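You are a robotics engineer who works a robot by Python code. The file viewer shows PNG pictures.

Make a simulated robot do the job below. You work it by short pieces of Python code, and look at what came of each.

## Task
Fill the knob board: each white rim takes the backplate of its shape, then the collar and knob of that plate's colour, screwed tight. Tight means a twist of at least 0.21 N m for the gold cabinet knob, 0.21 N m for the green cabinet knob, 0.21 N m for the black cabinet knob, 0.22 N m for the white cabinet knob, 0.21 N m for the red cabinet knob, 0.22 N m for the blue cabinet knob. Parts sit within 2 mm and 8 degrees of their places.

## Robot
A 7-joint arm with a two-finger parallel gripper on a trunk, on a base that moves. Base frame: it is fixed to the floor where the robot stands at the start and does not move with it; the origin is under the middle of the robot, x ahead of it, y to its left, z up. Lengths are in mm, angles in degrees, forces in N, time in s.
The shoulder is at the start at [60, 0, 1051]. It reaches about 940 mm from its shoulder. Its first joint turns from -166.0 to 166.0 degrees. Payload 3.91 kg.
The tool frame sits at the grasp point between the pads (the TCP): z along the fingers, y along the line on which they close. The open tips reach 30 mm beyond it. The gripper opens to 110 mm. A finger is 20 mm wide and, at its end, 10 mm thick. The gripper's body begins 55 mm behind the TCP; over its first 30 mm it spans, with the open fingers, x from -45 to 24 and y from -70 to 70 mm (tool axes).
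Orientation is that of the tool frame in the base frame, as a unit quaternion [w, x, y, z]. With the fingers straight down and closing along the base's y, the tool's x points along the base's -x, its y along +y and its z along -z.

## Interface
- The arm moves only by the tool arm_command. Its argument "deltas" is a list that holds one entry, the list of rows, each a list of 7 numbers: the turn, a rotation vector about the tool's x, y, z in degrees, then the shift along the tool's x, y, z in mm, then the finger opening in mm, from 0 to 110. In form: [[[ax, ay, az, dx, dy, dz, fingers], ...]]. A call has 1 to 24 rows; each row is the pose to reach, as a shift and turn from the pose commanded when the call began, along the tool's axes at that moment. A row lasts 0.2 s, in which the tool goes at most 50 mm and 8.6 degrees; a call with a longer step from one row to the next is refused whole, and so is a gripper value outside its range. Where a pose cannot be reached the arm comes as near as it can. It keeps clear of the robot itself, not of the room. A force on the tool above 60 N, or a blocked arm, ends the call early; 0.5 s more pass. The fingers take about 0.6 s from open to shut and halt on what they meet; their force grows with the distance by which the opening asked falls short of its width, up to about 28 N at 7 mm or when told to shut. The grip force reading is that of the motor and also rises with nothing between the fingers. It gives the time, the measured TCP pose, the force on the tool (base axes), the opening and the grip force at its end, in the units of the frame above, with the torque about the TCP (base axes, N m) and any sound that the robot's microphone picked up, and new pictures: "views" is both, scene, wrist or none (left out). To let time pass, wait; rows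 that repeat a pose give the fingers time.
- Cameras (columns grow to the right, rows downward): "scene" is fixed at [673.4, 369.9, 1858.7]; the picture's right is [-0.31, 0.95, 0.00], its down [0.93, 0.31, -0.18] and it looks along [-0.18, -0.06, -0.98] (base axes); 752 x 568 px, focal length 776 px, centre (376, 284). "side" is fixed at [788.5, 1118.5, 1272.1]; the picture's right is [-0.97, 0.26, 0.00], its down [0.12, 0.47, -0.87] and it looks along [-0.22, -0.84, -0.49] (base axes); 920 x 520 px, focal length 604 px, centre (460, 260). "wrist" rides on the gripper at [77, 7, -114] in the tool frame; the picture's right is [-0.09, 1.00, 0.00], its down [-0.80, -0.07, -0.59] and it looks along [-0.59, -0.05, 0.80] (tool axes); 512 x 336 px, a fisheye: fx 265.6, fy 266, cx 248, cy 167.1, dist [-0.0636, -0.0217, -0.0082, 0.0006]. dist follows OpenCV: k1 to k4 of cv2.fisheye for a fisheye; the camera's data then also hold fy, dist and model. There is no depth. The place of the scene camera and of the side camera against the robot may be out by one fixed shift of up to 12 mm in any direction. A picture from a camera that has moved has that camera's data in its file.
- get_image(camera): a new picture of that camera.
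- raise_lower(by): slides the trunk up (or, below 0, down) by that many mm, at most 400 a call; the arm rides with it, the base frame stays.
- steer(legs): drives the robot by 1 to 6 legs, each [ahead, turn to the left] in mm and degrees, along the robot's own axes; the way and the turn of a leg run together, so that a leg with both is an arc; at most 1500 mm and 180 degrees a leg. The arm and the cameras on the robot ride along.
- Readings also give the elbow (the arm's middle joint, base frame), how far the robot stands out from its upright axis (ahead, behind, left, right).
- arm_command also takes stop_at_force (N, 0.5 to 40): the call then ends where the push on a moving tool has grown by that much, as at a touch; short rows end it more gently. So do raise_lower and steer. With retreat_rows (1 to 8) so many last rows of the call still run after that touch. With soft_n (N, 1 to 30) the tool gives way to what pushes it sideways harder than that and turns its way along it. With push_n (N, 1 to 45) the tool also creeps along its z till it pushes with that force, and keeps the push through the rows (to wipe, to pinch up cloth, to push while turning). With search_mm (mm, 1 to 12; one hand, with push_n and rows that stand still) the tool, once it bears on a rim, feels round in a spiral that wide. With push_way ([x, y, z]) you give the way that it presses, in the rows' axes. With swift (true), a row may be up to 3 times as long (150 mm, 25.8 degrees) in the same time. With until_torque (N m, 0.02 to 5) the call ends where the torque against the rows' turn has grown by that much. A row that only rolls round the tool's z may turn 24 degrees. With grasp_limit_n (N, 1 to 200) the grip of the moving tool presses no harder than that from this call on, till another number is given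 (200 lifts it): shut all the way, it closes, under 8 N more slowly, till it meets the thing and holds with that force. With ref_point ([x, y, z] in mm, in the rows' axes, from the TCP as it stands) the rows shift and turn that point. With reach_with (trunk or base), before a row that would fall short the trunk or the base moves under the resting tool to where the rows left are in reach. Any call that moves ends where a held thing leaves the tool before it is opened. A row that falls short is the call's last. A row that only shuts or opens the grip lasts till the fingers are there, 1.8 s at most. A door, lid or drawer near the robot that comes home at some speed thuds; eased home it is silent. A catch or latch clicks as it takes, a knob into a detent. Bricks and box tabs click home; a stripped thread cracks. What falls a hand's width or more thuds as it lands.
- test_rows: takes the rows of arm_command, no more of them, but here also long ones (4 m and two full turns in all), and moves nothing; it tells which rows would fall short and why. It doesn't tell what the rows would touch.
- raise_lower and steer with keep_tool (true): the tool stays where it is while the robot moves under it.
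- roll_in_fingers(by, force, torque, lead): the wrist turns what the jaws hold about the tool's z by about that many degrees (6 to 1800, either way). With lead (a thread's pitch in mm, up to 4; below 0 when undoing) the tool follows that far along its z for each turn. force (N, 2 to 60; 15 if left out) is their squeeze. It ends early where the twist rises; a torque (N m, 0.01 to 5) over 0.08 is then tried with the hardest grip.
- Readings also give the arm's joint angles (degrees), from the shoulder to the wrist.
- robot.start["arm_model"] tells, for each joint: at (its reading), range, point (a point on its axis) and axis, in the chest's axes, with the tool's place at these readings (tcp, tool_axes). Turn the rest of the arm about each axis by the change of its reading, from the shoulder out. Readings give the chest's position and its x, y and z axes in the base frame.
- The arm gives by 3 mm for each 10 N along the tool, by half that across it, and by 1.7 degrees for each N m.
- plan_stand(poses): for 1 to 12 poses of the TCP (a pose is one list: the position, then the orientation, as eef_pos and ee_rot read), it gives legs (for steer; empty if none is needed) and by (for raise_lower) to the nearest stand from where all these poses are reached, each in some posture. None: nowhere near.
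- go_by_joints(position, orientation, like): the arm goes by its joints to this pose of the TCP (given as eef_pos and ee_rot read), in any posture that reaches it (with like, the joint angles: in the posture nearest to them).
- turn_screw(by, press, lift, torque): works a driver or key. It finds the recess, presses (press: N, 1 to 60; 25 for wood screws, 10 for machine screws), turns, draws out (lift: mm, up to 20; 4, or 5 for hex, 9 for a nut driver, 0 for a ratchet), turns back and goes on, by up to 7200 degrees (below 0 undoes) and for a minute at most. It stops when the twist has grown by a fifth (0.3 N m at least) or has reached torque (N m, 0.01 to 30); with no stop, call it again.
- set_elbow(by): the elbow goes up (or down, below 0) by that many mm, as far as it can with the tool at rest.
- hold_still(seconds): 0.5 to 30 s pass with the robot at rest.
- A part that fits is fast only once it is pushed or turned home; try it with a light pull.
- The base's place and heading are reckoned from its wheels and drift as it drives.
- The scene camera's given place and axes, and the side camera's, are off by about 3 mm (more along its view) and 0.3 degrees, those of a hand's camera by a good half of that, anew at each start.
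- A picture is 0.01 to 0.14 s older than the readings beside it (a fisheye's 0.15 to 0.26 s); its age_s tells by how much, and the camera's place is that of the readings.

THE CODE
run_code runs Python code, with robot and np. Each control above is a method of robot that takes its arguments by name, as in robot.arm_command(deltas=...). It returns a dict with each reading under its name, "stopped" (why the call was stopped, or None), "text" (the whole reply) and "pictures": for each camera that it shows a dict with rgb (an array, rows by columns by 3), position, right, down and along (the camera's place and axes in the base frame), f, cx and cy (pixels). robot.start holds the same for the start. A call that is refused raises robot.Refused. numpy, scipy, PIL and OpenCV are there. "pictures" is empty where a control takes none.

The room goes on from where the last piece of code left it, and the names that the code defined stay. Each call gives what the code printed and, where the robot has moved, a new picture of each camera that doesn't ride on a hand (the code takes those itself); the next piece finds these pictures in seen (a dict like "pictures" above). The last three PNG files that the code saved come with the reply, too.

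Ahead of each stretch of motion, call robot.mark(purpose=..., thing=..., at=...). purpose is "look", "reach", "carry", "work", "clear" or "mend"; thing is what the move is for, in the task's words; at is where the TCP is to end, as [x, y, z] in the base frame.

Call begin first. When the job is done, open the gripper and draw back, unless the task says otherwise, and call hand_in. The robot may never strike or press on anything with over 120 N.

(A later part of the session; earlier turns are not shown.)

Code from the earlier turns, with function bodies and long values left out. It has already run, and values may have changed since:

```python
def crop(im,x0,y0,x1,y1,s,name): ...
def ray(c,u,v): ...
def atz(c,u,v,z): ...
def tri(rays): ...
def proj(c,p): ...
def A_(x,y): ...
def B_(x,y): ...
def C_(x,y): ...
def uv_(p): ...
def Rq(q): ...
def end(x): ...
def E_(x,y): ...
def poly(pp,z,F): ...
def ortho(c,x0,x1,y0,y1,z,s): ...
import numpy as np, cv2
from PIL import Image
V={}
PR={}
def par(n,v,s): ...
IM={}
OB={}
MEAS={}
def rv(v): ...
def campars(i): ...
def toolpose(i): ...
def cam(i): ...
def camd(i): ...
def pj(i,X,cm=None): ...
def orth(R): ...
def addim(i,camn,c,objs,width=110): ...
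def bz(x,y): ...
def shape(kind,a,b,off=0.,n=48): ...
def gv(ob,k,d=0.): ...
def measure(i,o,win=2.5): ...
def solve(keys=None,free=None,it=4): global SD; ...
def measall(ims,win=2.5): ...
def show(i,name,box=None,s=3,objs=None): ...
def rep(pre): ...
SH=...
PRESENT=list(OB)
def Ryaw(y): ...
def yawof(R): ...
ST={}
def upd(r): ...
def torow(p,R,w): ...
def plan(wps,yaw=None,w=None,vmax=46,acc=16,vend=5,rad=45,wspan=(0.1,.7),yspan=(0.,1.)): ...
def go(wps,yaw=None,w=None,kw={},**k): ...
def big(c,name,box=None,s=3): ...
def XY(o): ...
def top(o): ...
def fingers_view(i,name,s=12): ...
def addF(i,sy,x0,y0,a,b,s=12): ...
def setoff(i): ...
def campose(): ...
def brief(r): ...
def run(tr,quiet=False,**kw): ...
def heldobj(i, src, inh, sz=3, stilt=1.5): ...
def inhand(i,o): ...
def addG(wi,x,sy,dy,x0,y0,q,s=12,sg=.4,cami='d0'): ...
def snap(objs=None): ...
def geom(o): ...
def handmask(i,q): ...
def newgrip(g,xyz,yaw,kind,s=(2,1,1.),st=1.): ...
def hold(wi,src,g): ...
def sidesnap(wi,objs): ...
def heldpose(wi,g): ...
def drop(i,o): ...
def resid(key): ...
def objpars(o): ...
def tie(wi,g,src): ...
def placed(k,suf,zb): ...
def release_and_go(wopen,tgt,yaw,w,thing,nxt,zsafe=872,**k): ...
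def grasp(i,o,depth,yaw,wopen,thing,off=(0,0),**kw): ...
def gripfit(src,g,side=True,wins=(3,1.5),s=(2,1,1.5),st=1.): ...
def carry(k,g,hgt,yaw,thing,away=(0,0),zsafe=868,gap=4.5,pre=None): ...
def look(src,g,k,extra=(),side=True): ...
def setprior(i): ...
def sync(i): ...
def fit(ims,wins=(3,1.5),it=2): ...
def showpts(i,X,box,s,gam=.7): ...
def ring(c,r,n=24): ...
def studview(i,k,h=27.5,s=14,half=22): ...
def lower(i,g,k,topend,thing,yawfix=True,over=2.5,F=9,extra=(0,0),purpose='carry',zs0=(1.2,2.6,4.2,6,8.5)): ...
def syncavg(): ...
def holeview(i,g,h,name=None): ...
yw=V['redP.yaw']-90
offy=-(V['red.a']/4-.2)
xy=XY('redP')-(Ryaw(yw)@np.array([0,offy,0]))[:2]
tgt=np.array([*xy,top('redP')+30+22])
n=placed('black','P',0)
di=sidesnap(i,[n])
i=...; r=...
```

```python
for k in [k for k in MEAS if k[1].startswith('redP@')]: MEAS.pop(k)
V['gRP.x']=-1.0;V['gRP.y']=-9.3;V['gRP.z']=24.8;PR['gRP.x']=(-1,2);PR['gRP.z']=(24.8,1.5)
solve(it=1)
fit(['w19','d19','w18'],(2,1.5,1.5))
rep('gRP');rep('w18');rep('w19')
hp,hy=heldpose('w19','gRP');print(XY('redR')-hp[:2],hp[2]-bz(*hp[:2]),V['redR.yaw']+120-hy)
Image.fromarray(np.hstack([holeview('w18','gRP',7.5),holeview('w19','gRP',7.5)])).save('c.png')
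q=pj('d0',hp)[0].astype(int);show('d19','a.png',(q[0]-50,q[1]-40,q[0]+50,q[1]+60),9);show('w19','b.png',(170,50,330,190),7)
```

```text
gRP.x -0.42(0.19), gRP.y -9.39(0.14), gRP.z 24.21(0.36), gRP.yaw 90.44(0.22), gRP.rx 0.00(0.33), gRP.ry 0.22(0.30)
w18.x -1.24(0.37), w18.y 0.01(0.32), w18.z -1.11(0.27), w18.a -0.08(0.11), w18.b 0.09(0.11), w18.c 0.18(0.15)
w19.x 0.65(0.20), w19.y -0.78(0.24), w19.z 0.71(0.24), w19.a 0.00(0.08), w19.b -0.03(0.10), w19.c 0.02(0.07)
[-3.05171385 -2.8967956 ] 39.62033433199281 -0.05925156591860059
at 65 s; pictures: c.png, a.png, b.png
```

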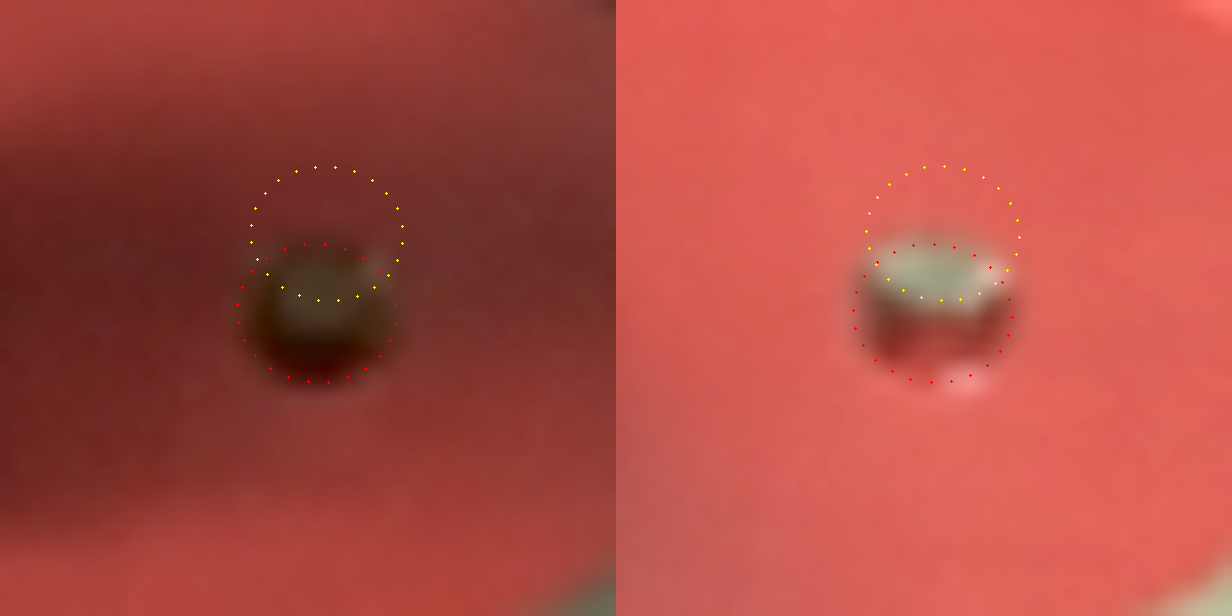

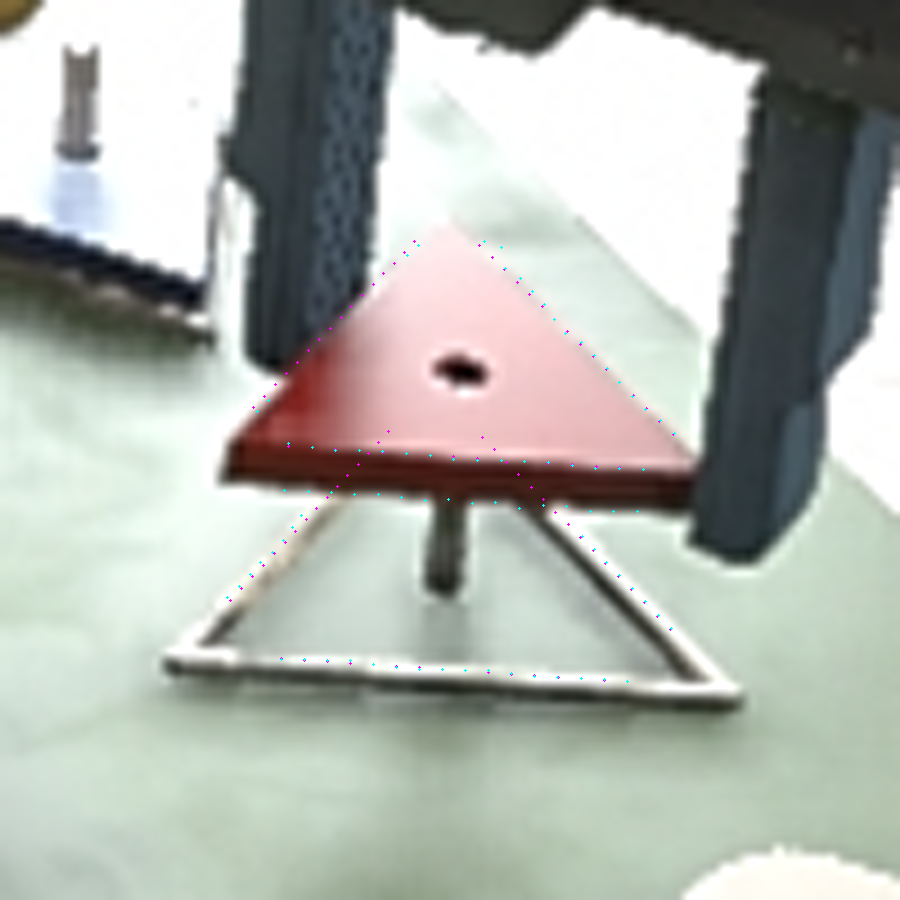

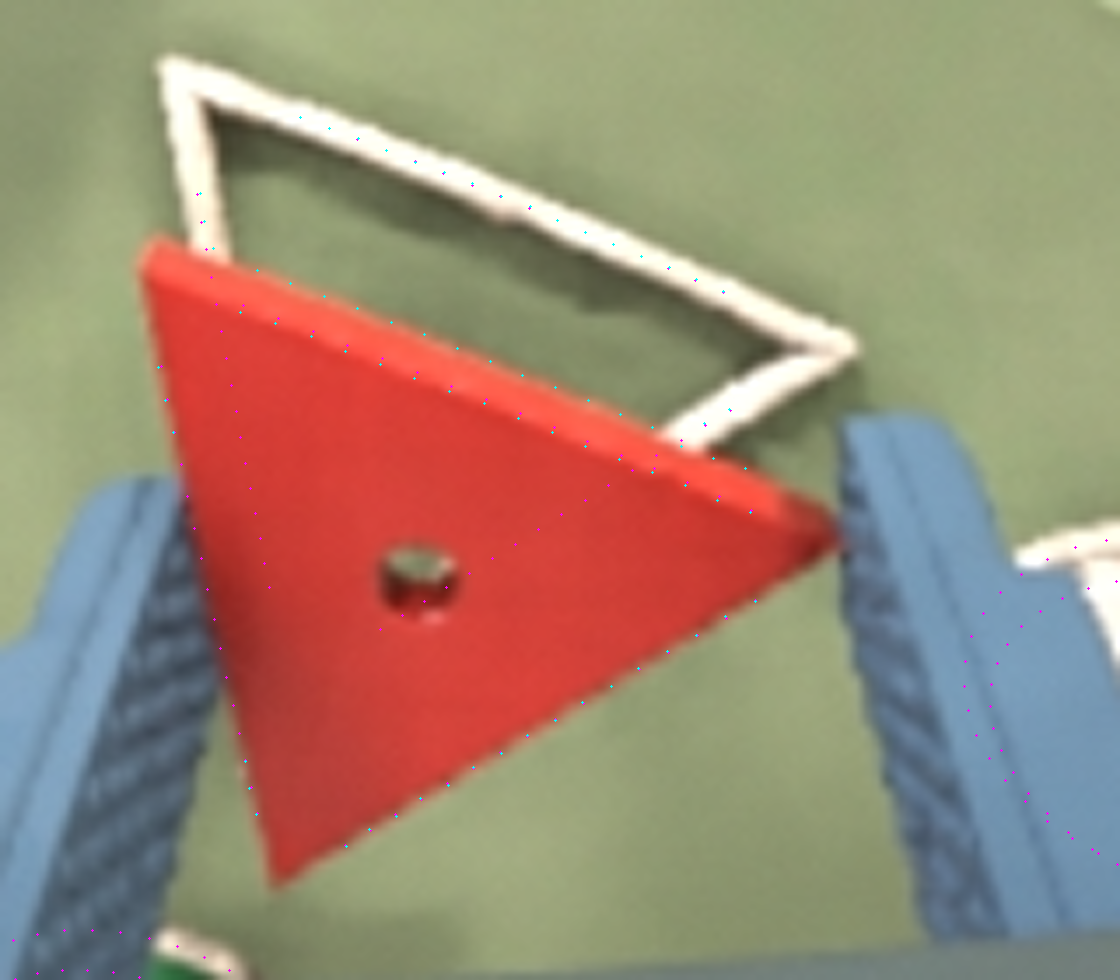

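```python
r=lower('w19','gRP','red',max(V['pl.h'],3+30-V['gRP.z']),'red backplate',zs0=(.7,1.5,2.7,4.2,6,8.5))
big(ST['c'],'a.png',(170,50,330,190),7)
```

```text
t 68.1 P [498.74 581.93 816.17] eef [498.5, 581.3, 814.6] yaw 38.15 tilt [ 0.19 -0.29] F [-0.1, -0.5, 1.8] T [0.01, -0.01, -0.01] w 56.1 g 28.1 j [-30.9, 39.0, 4.0, 116.6, -6.3, 24.4, 9.6] stop stopped in row 14: the force on the tool changed by as much as was asked; the commanded pose now lies on the row's line, as far along as the tool got
   > joints allow a turn about the tool's z of: [220.0, -230.0]
   > stopped in row 14: the force on the tool changed by as much as was asked; the commanded pose now lies on the row's line, as far along as the tool got
went down 29.7 of 30.8
at 68 s; pictures: scene, side, a.png
```

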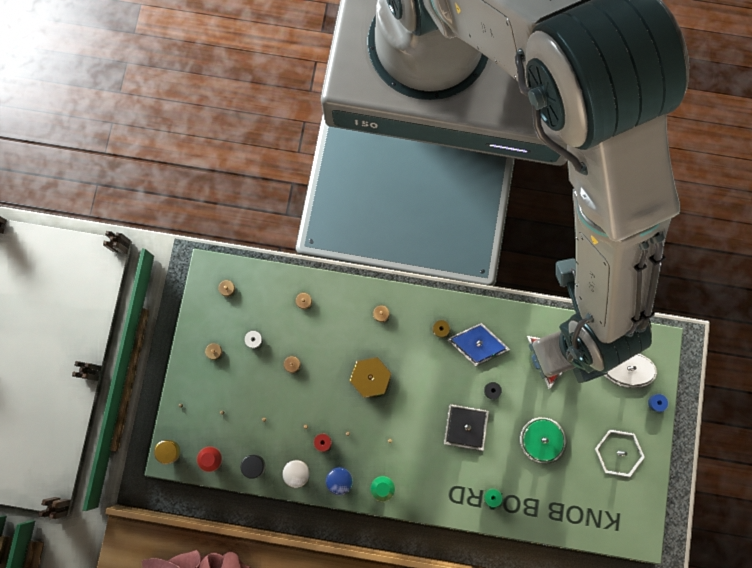

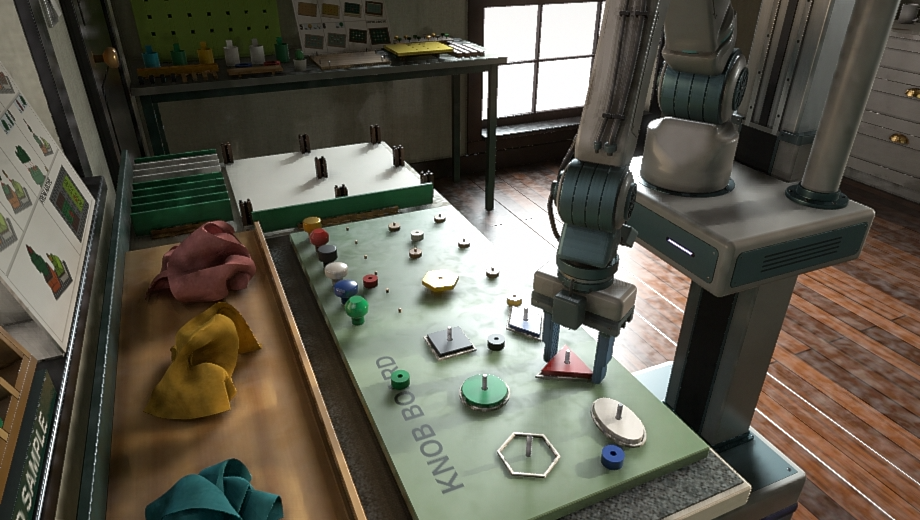

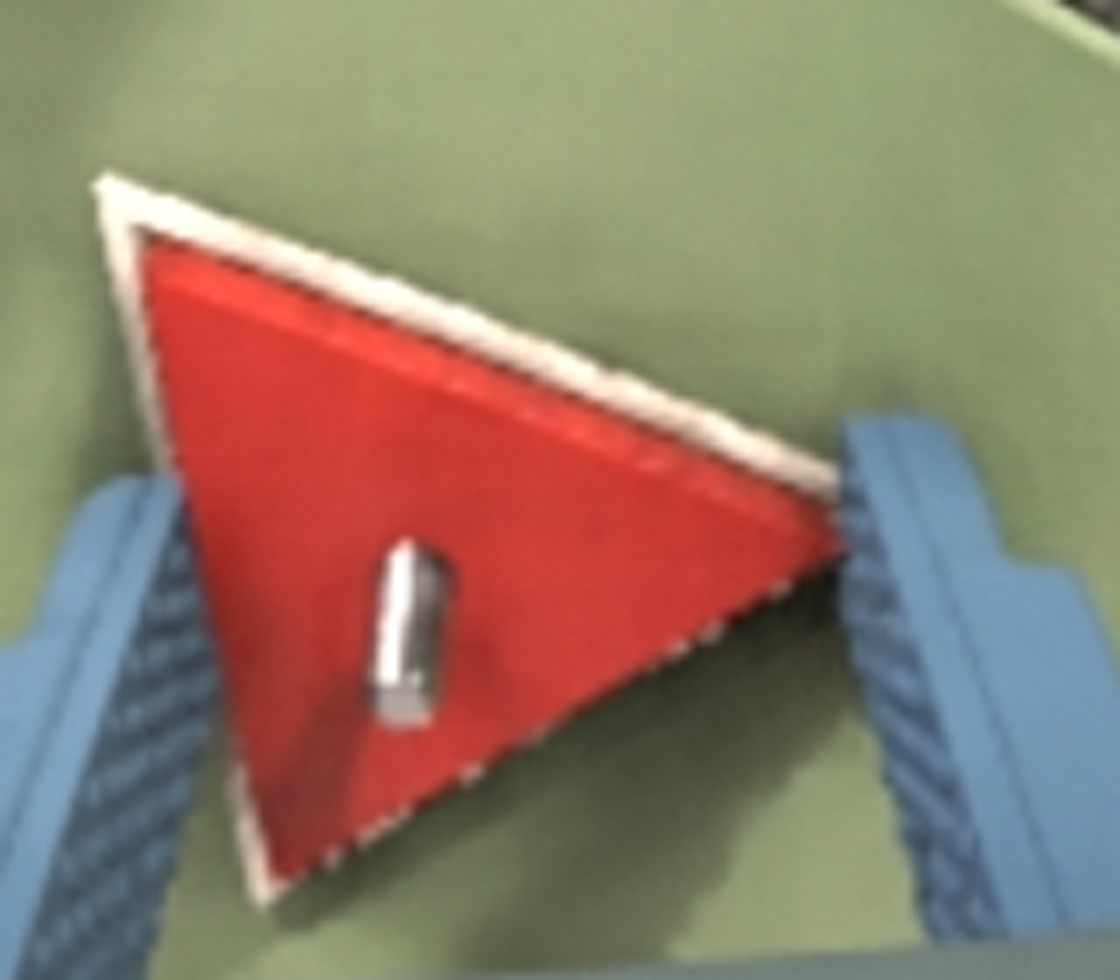

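```python
def coarse(i,o,rng=9):
    # pixel shift of the whole outline that best matches the picture's edges
    im=IM[i];ob=OB[o];X,N=geom(o);n=len(X)//2;cm=cam(i);q=pj(i,X,cm);T=np.cross([0,0,1.],N)
    t=pj(i,X+.2*T,cm)-q;t/=np.linalg.norm(t,axis=1)[:,None];nn=np.c_[t[:,1],-t[:,0]];nn*=np.sign(((pj(i,X+.2*N,cm)-q)*nn).sum(1))[:,None]
    wall=((q[n:]-q[:n])*nn[:n]).sum(1);use=np.r_[wall<.3,wall>.3]&~handmask(i,q)
    f=cv2.GaussianBlur(im['f'],(0,0),.9);gx=cv2.Sobel(f,cv2.CV_32F,1,0)/8;gy=cv2.Sobel(f,cv2.CV_32F,0,1)/8
    q=q[use];nn=nn[use];best=(-1,None)
    for dx in np.arange(-rng,rng+.1,.5):
        for dy in np.arange(-rng,rng+.1,.5):
            mx=(q[:,0]+dx).astype(np.float32)[None];my=(q[:,1]+dy).astype(np.float32)[None]
            g=cv2.remap(gx,mx,my,cv2.INTER_LINEAR)[0]*nn[:,:1]+cv2.remap(gy,mx,my,cv2.INTER_LINEAR)[0]*nn[:,1:]
            s=np.sqrt(np.minimum(np.linalg.norm(g,axis=1),25)).sum()
            if s>best[0]: best=(s,np.array([dx,dy]))
    return best[1]
def regrip_init(i,h,g):
    sh=coarse(i,h);hp=heldpose(i,g)[0];q=pj(i,hp)[0]+sh;p=atz(camd(i),*q,hp[2]);tp,tR=toolpose(i);v=tR.T@(p-tp)
    V[g+'.x']=v[0];V[g+'.y']=v[1];PR[g+'.x']=(v[0],2);print('coarse shift',sh)
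def gripfit(src,g,side=True,st=.4,sy=.12):
    PRESENT.remove(src);i=snap();syncavg()
    for k in 'xyz': V[i+'.'+k]=PR[i+'.'+k][0]
    ih,yw=inhand(i,src);yw=(yw+180)%360-180
    newgrip(g,[ih[0],0.03,ih[2]],yw,OB[src]['kind'],(2,sy,1.5),st);h=hold(i,src,g);tie(i,g,src)
    regrip_init(i,h,g);ims=[i]
    if side: ims.append(sidesnap(i,[h]))
    fit(ims,(2,1.5),it=2);rep(g);rep(i);return i
syncavg()
yw=V['goldP.yaw'];xy=XY('goldP');print(xy,yw)
tgt=np.array([*xy,top('goldP')+30+22])
r=release_and_go(66,tgt,yw,64,'red backplate','gold backplate')
n=placed('red','P',0)
i=snap();di=sidesnap(i,[n])
fit([i,di],(3,1.5))
for p in('z0','t','w.',i,'gold','redP2','redR'): rep(p)
show(i,'a.png');show(di,'b.png',(480,300,660,440),7)
```

```text
[611.99648595 343.26630771] -1.20717660777474
opened 66.1 [-1.3, -0.1, 1.1] None []
t 71.3 P [612.7  343.94 849.06] eef [612.0, 343.2, 848.1] yaw -0.63 tilt [-0.1   0.56] F [-0.4, -0.5, -0.3] T [-0.01, 0.0, -0.02] w 64.0 g 0.1 j [-2.9, 35.1, -3.6, 115.8, 4.1, 29.8, 5.1] stop None
   > joints allow a turn about the tool's z of: [220.0, -240.0]
z0 781.97(0.33)
tx 0.53(0.83), ty 0.55(0.58)
w.x 0.75(0.22), w.y 2.51(0.16), w.z -4.62(0.30), w.a -0.10(0.04), w.b -0.06(0.06), w.c -0.01(0.05)
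w20.x 0.06(0.20), w20.y -0.44(0.20), w20.z -0.45(0.20), w20.a 0.09(0.06), w20.b 0.01(0.10), w20.c -0.07(0.06)
gold.a 28.84(0.05), gold.b 0.00(0.00), goldP.x 612.01(0.19), goldP.y 343.29(0.18), goldP.yaw -1.25(0.32), goldC.x 517.27(0.17), goldC.y 415.41(0.16), goldR.x 602.47(0.24), goldR.y 695.62(0.21), goldR.yaw 98.82(0.45)
redP2.x 504.56(0.42), redP2.y 574.70(0.60), redP2.zb -0.47(0.55), redP2.yaw 8.45(0.81), redP2.rx 0.67(0.74), redP2.ry -0.07(1.02)
redR.x 504.91(0.18), redR.y 574.45(0.16), redR.yaw 8.70(0.14)
at 71 s; pictures: scene, side, a.png, b.png
```

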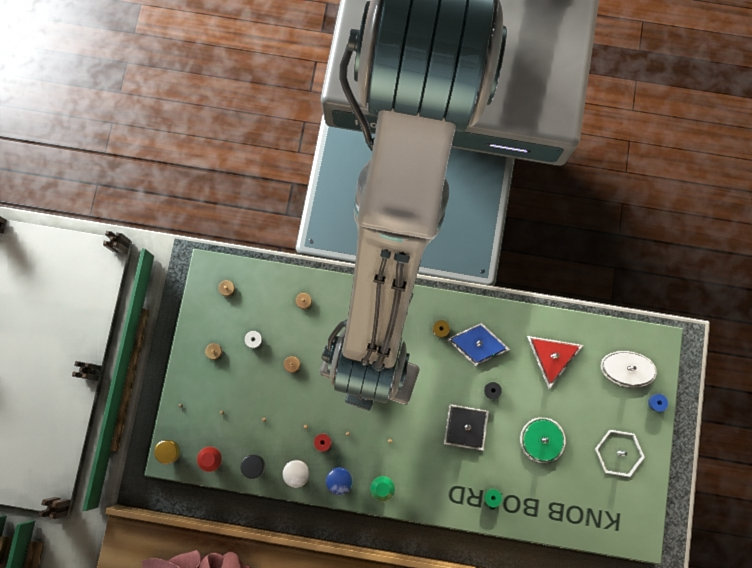

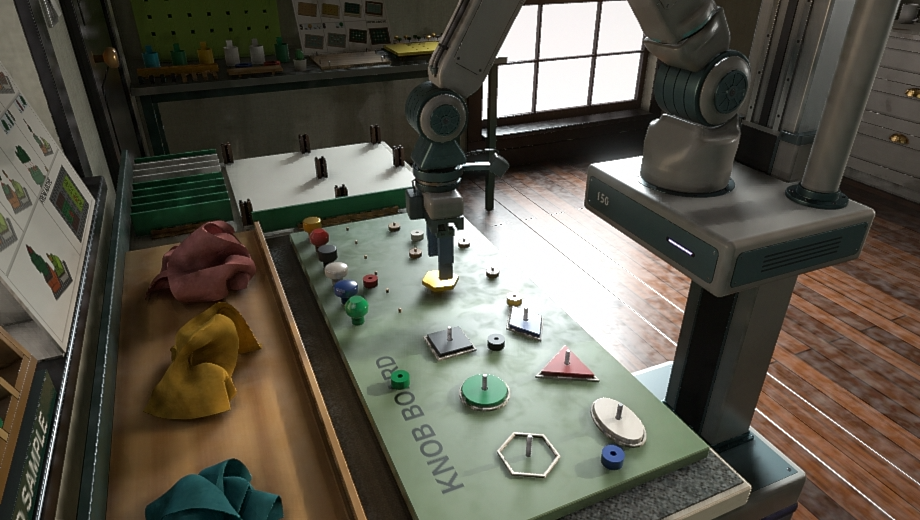

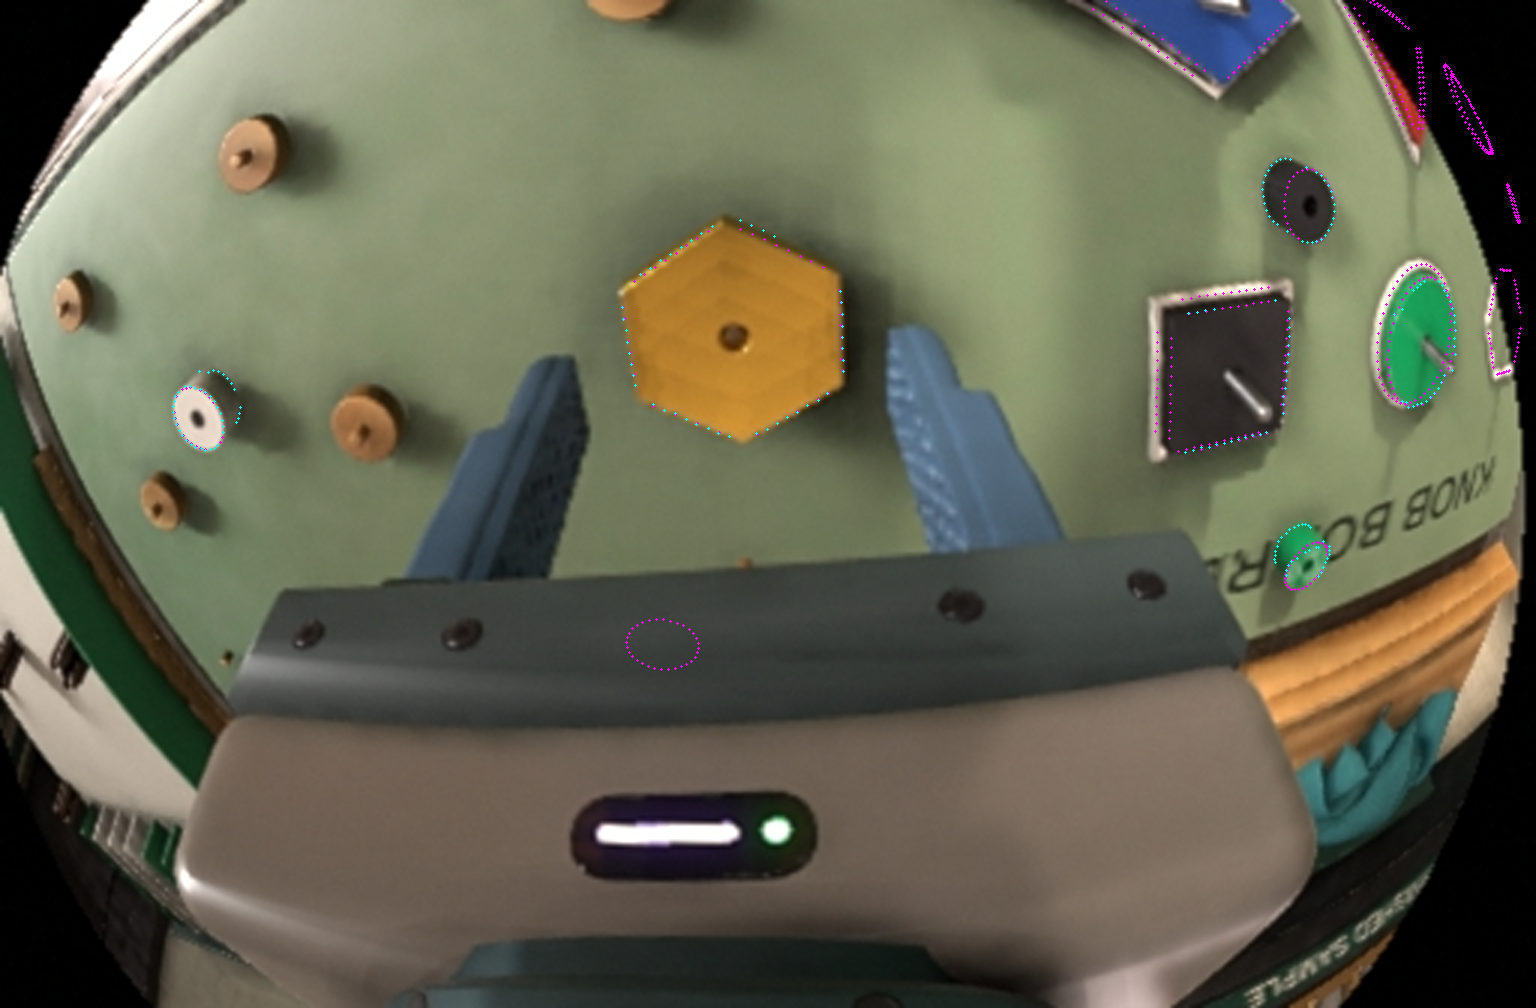

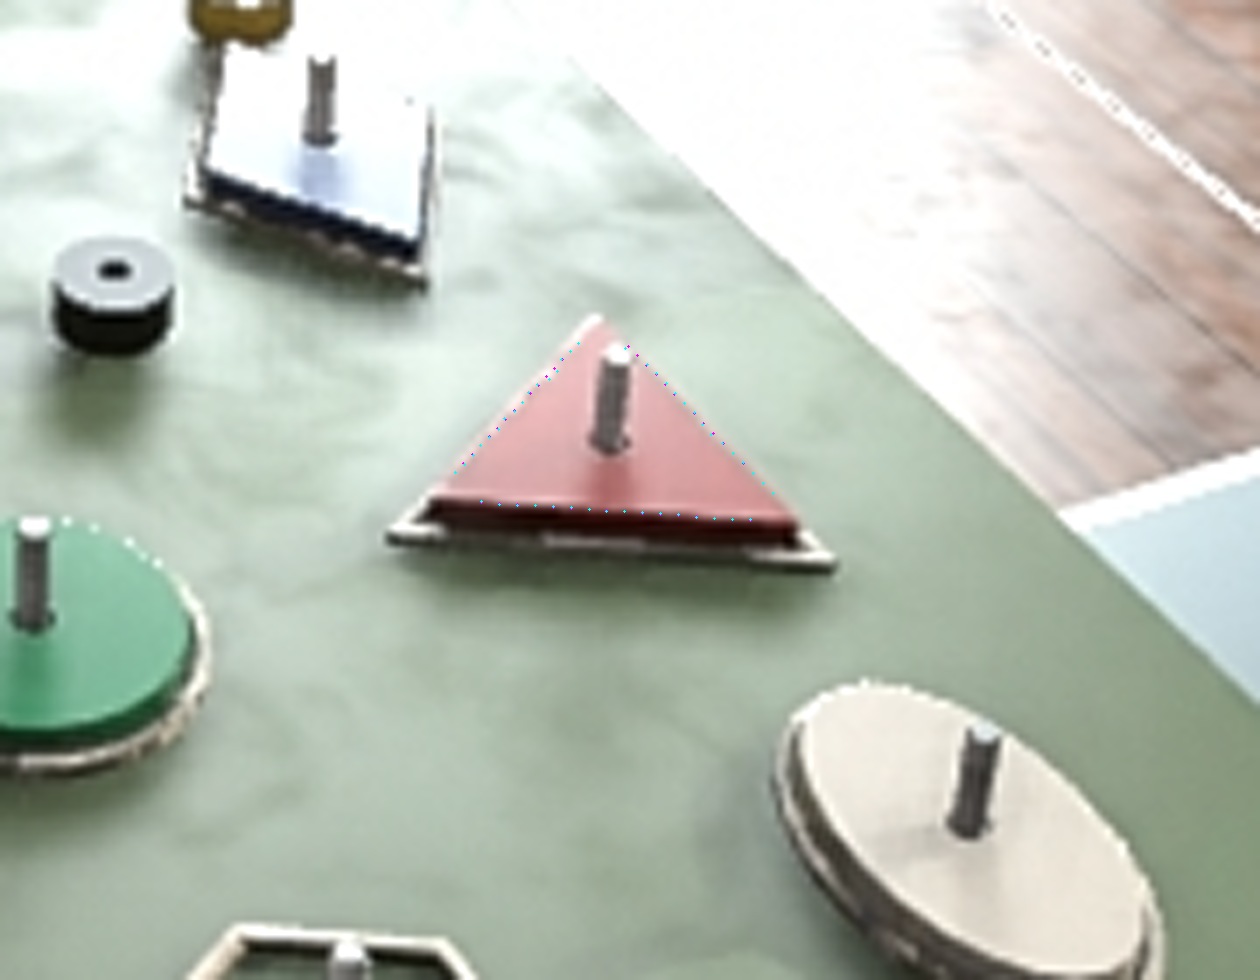

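```python
for k in SH:
    if k+'P2' in PRESENT:
        PRESENT.remove(k+'R')
        for j in IM:
            if k+'P2' in IM[j]['objs']: drop(j,k+'R')
solve(it=1);sync(i)
r=grasp(i,'goldP',5.0,V['goldP.yaw'],60,'gold backplate')
i=gripfit('goldP','gOP')
hv=holeview(i,'gOP',7.5)
if r['stopped'] is None and 48<r['width']<52:
    y=V['goldR.yaw']-60-V['gOP.yaw'];print('yaw',y)
    r=carry('gold','gOP',V['pl.h'],y,'gold backplate',gap=3.5)
    i=look('goldP','gOP','gold');Image.fromarray(np.hstack([hv,holeview(i,'gOP',7.5)])).save('c.png')
```

```text
target [612.  343.3 822.2] 6
t 73.4 P [611.19 343.03 822.7 ] eef [612.8, 343.2, 820.6] yaw -1.37 tilt [ 0.14 -0.39] F [-0.1, 0.1, 0.3] T [0.03, 0.02, -0.01] w 49.8 g 28.5 j [-2.5, 38.1, -3.1, 116.4, 4.8, 25.2, 5.1] stop None
   > joints allow a turn about the tool's z of: [220.0, -240.0]
coarse shift [1.5 0. ]
gOP.x 0.37(0.22), gOP.y -0.00(0.11), gOP.z 24.36(0.36), gOP.yaw 0.50(0.75), gOP.rx -0.04(0.36), gOP.ry 0.20(0.33)
w21.x 1.01(0.19), w21.y -0.15(0.27), w21.z -1.14(0.18), w21.a 0.06(0.07), w21.b -0.04(0.10), w21.c -0.04(0.06)
yaw 38.32247451702981
rows 13 target [602.7 695.8 845.2]
t 76.3 P [604.28 696.54 845.42] eef [603.6, 696.4, 843.1] yaw 38.24 tilt [-0.06  0.21] F [0.6, 0.2, -0.4] T [0.0, 0.02, 0.03] w 49.8 g 28.1 j [-32.2, 51.7, 5.4, 80.9, -5.7, 47.9, 9.1] stop None
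   > joints allow a turn about the tool's z of: [200.0, -210.0]
gOP.x 0.14(0.19), gOP.y -0.00(0.10), gOP.z 24.77(0.34), gOP.yaw 0.45(0.56), gOP.rx -0.02(0.33), gOP.ry 0.47(0.30)
w22.x -0.81(0.22), w22.y 1.01(0.22), w22.z 0.66(0.24), w22.a -0.21(0.08), w22.b 0.01(0.10), w22.c 0.05(0.06)
goldR.x 602.56(0.22), goldR.y 695.43(0.19), goldR.yaw 98.87(0.37)
w.x 0.55(0.21), w.y 2.60(0.15), w.z -4.60(0.29), w.a -0.08(0.04), w.b -0.01(0.06), w.c -0.00(0.05)
to stud [-0.7  -1.91] top over board 39.4 yaw err 60.13
at 76 s; pictures: scene, side, a.png, b.png, c.png
```

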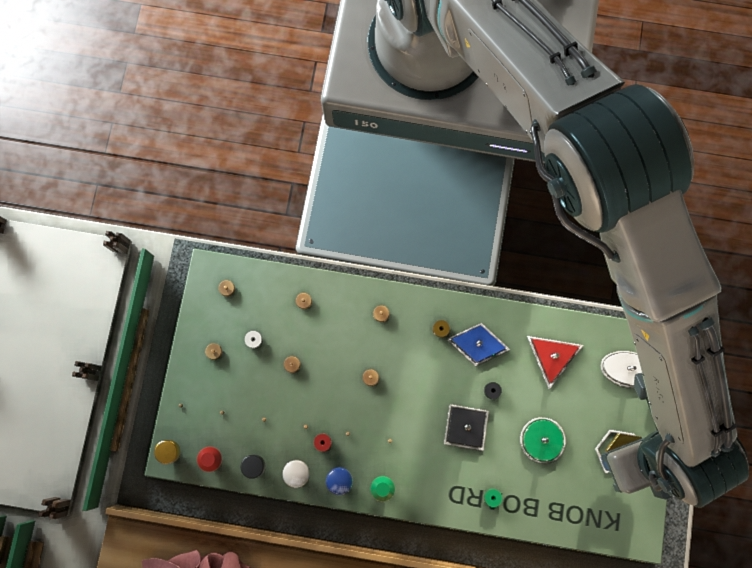

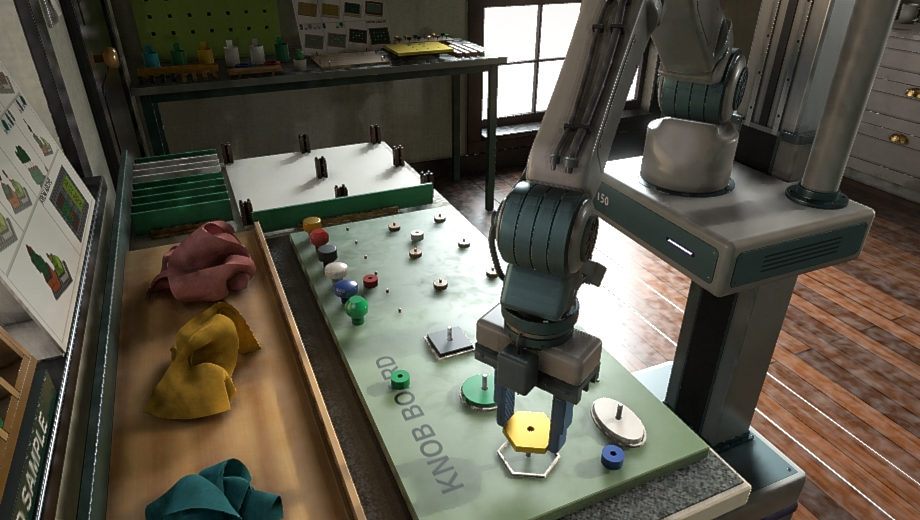

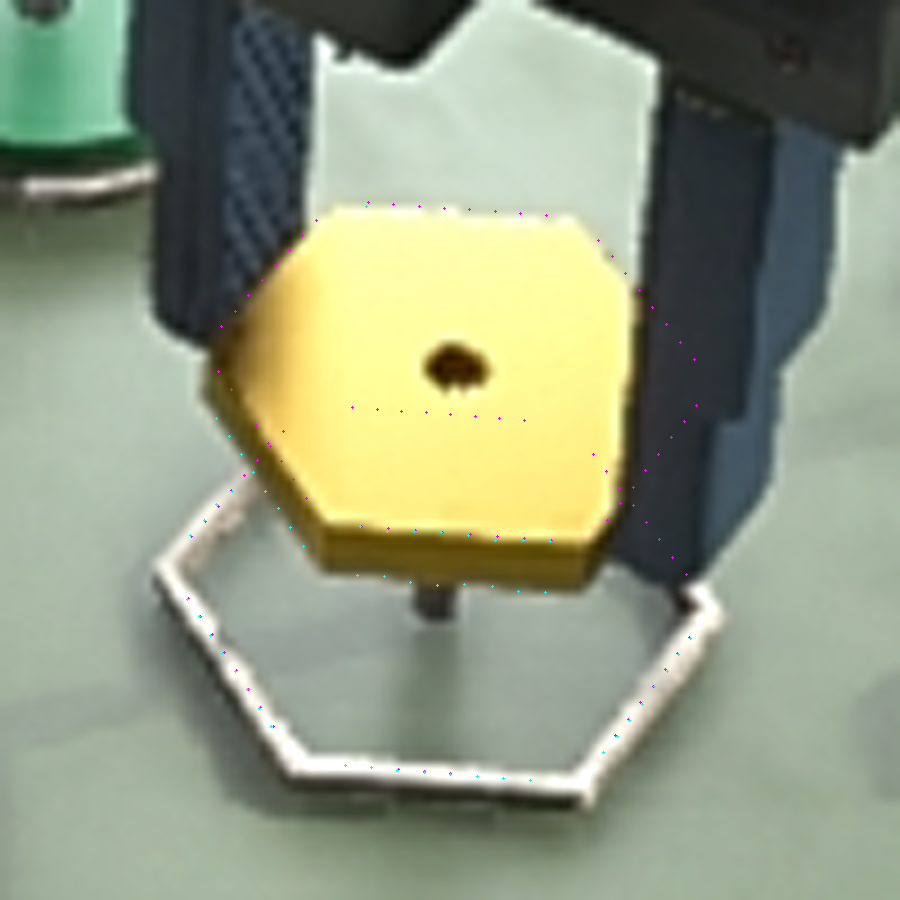

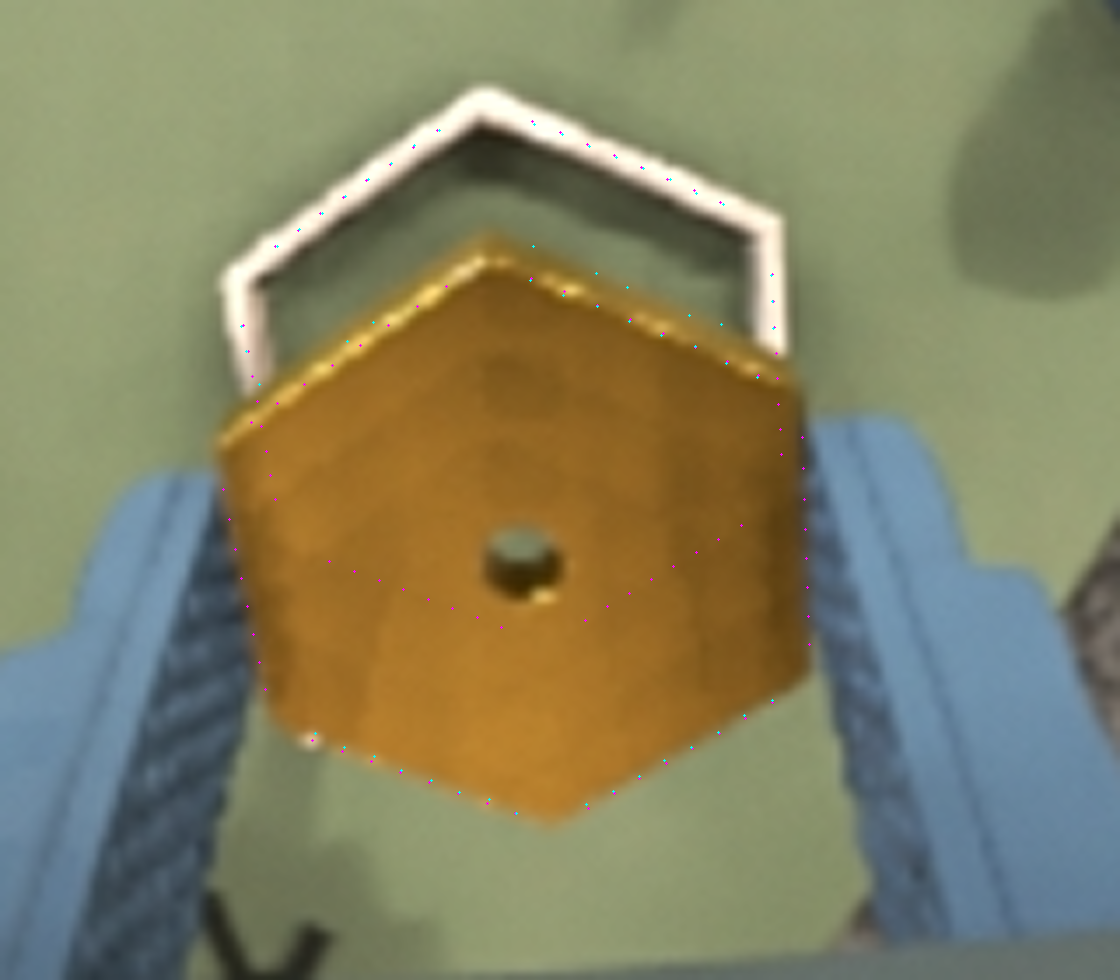

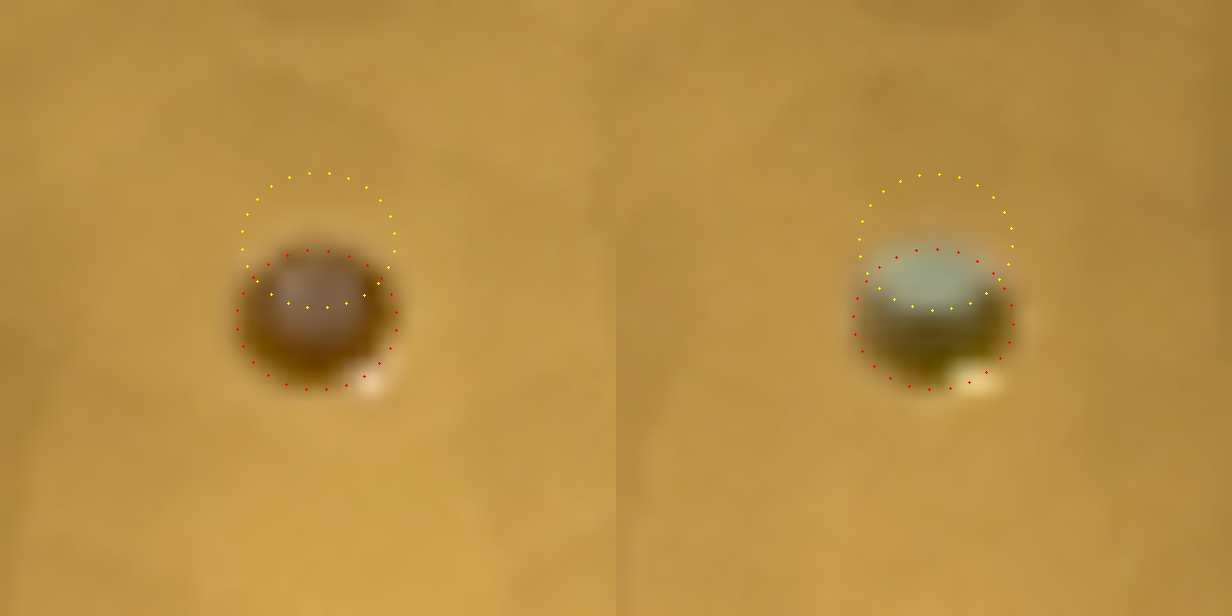

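```python
r=lower(i,'gOP','gold',max(V['pl.h'],3+30-V['gOP.z']),'gold backplate',extra=(-.15,0))
big(ST['c'],'a.png',(170,50,330,190),7)
```

```text
t 78.0 P [603.35 694.54 842.25] eef [603.1, 695.5, 841.7] yaw 38.30 tilt [ 0.01 -0.3 ] F [0.5, 1.8, -0.3] T [0.03, -0.02, 0.0] w 49.8 g 28.1 j [-32.3, 51.5, 5.2, 81.9, -5.8, 46.7, 9.3] stop stopped in row 6: the force on the tool changed by as much as was asked; the commanded pose now lies on the row's line, as far along as the tool got
   > joints allow a turn about the tool's z of: [200.0, -210.0]
   > stopped in row 6: the force on the tool changed by as much as was asked; the commanded pose now lies on the row's line, as far along as the tool got
went down 3.8 of 31.2
at 78 s; pictures: scene, side, a.png
```

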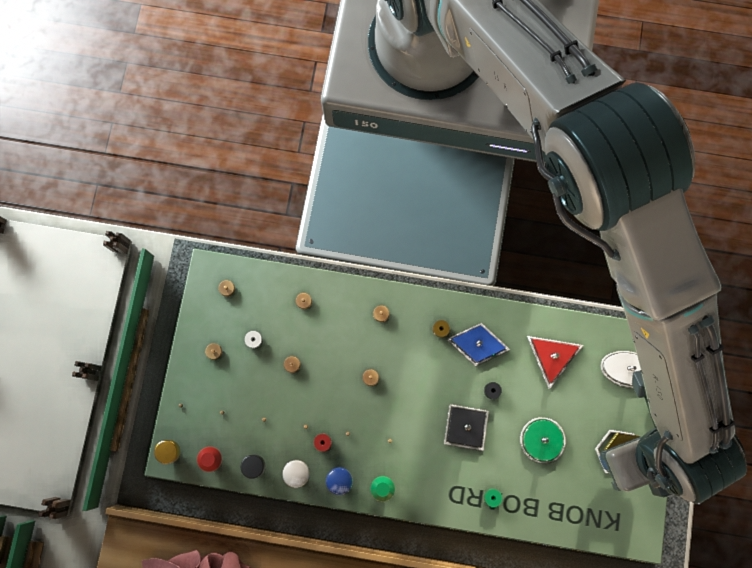

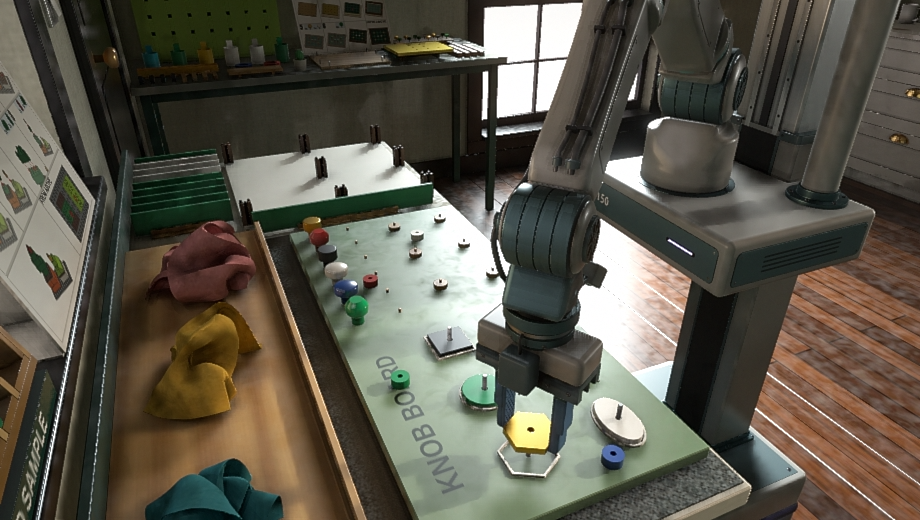

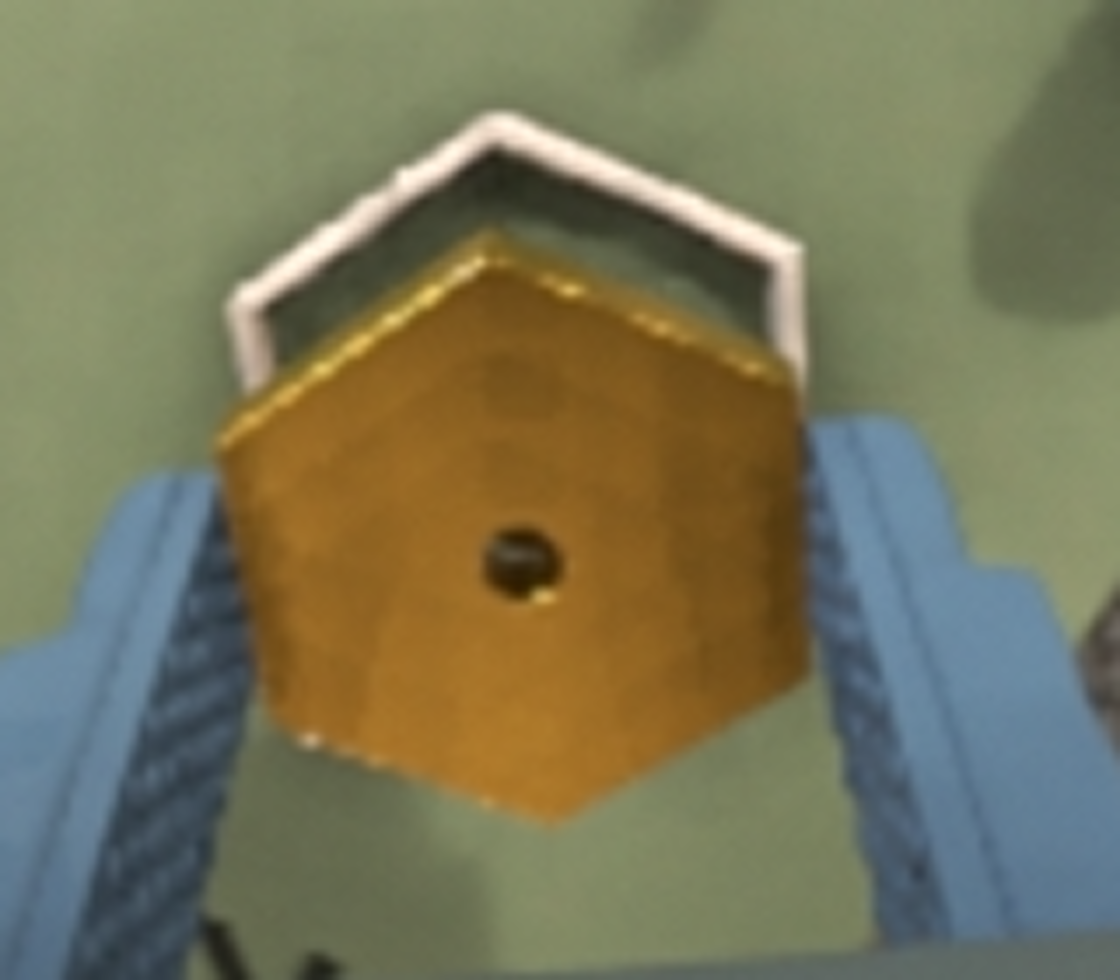

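```python
i=look('goldP','gOP','gold');holeview(i,'gOP',7.5,'c.png')
print(toolpose(i)[1].T@np.r_[XY('goldR')-heldpose(i,'gOP')[0][:2],0])
```

```text
gOP.x 0.26(0.18), gOP.y -0.04(0.10), gOP.z 24.60(0.33), gOP.yaw 0.52(0.46), gOP.rx -0.06(0.30), gOP.ry 0.61(0.27)
w23.x -0.64(0.20), w23.y 0.57(0.20), w23.z -0.40(0.22), w23.a 0.16(0.08), w23.b 0.05(0.10), w23.c -0.00(0.06)
goldR.x 602.65(0.22), goldR.y 695.46(0.19), goldR.yaw 98.81(0.33)
w.x 0.58(0.21), w.y 2.62(0.14), w.z -4.56(0.29), w.a -0.09(0.04), w.b -0.03(0.06), w.c 0.00(0.05)
to stud [0.01 0.47] top over board 35.3 yaw err 59.98
[-0.29486007  0.36502603  0.00145162]
at 78 s; pictures: a.png, b.png, c.png
```

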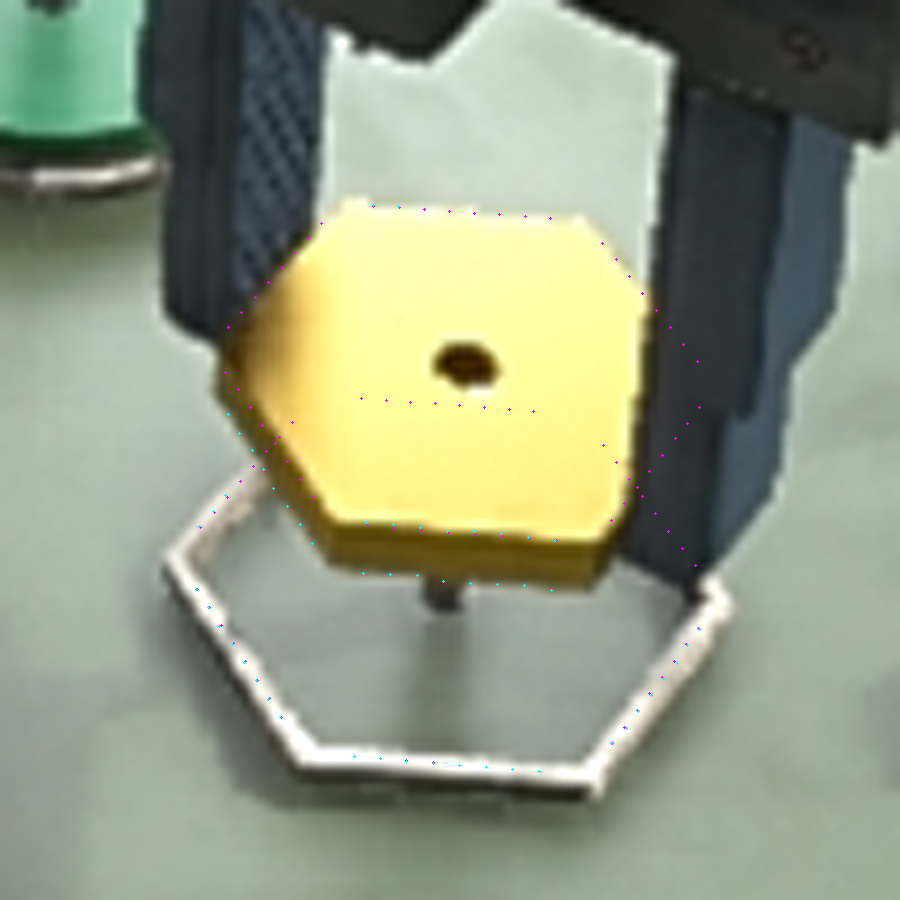

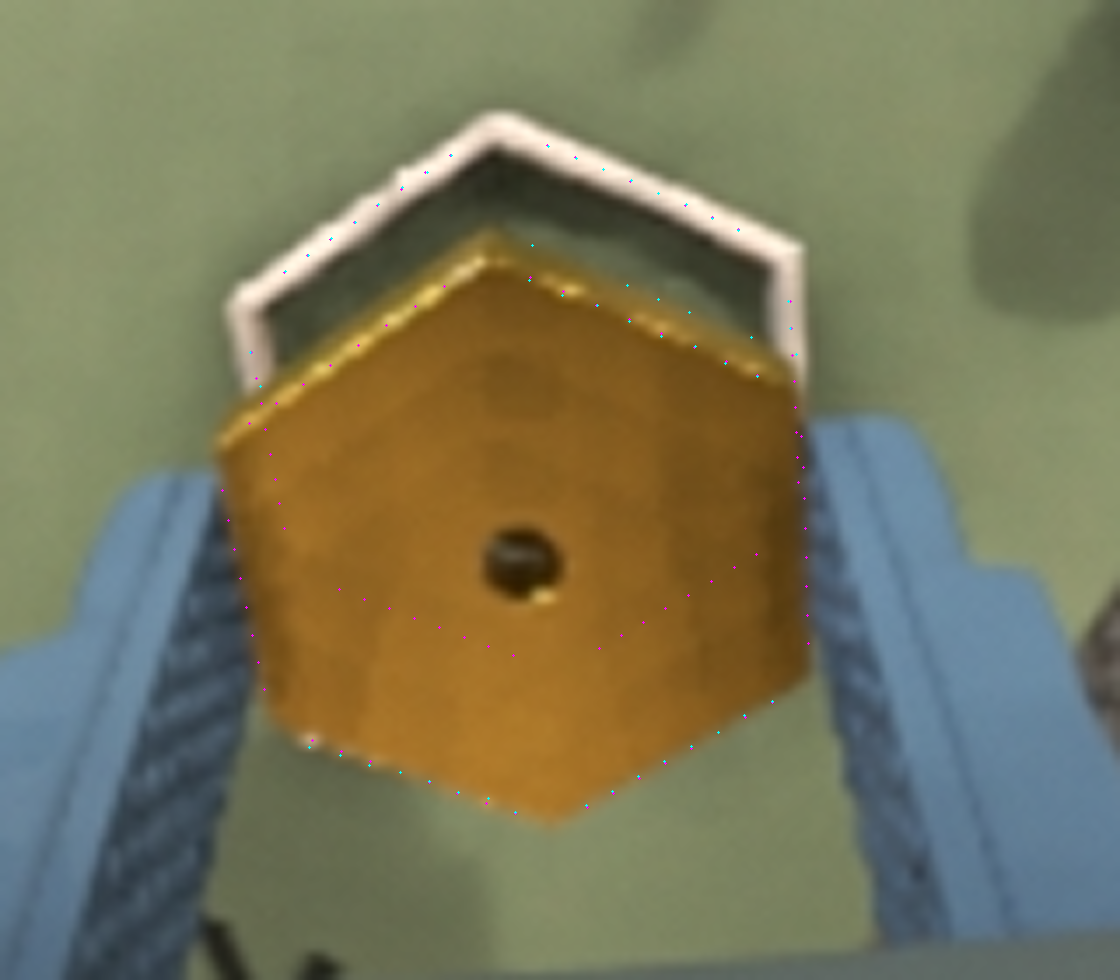

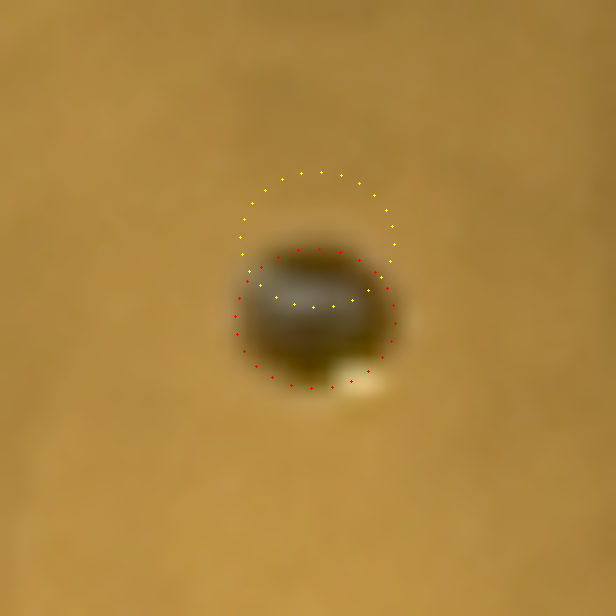

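```python
r=lower(i,'gOP','gold',max(V['pl.h'],3+30-V['gOP.z']),'gold backplate',extra=(-.3,0.1),purpose='mend',zs0=(0,.9,2.2,4,7))
big(ST['c'],'a.png',(170,50,330,190),7)
```

```text
t 80.7 P [603.27 695.15 815.57] eef [603.9, 696.4, 814.9] yaw 38.33 tilt [-0.    0.03] F [1.8, 3.2, 4.1] T [-0.08, -0.04, 0.05] w 49.8 g 27.6 j [-32.3, 54.3, 5.2, 81.2, -5.9, 44.7, 9.3] stop None
   > joints allow a turn about the tool's z of: [200.0, -210.0]
went down 26.3 of 27.0
at 81 s; pictures: scene, side, a.png
```

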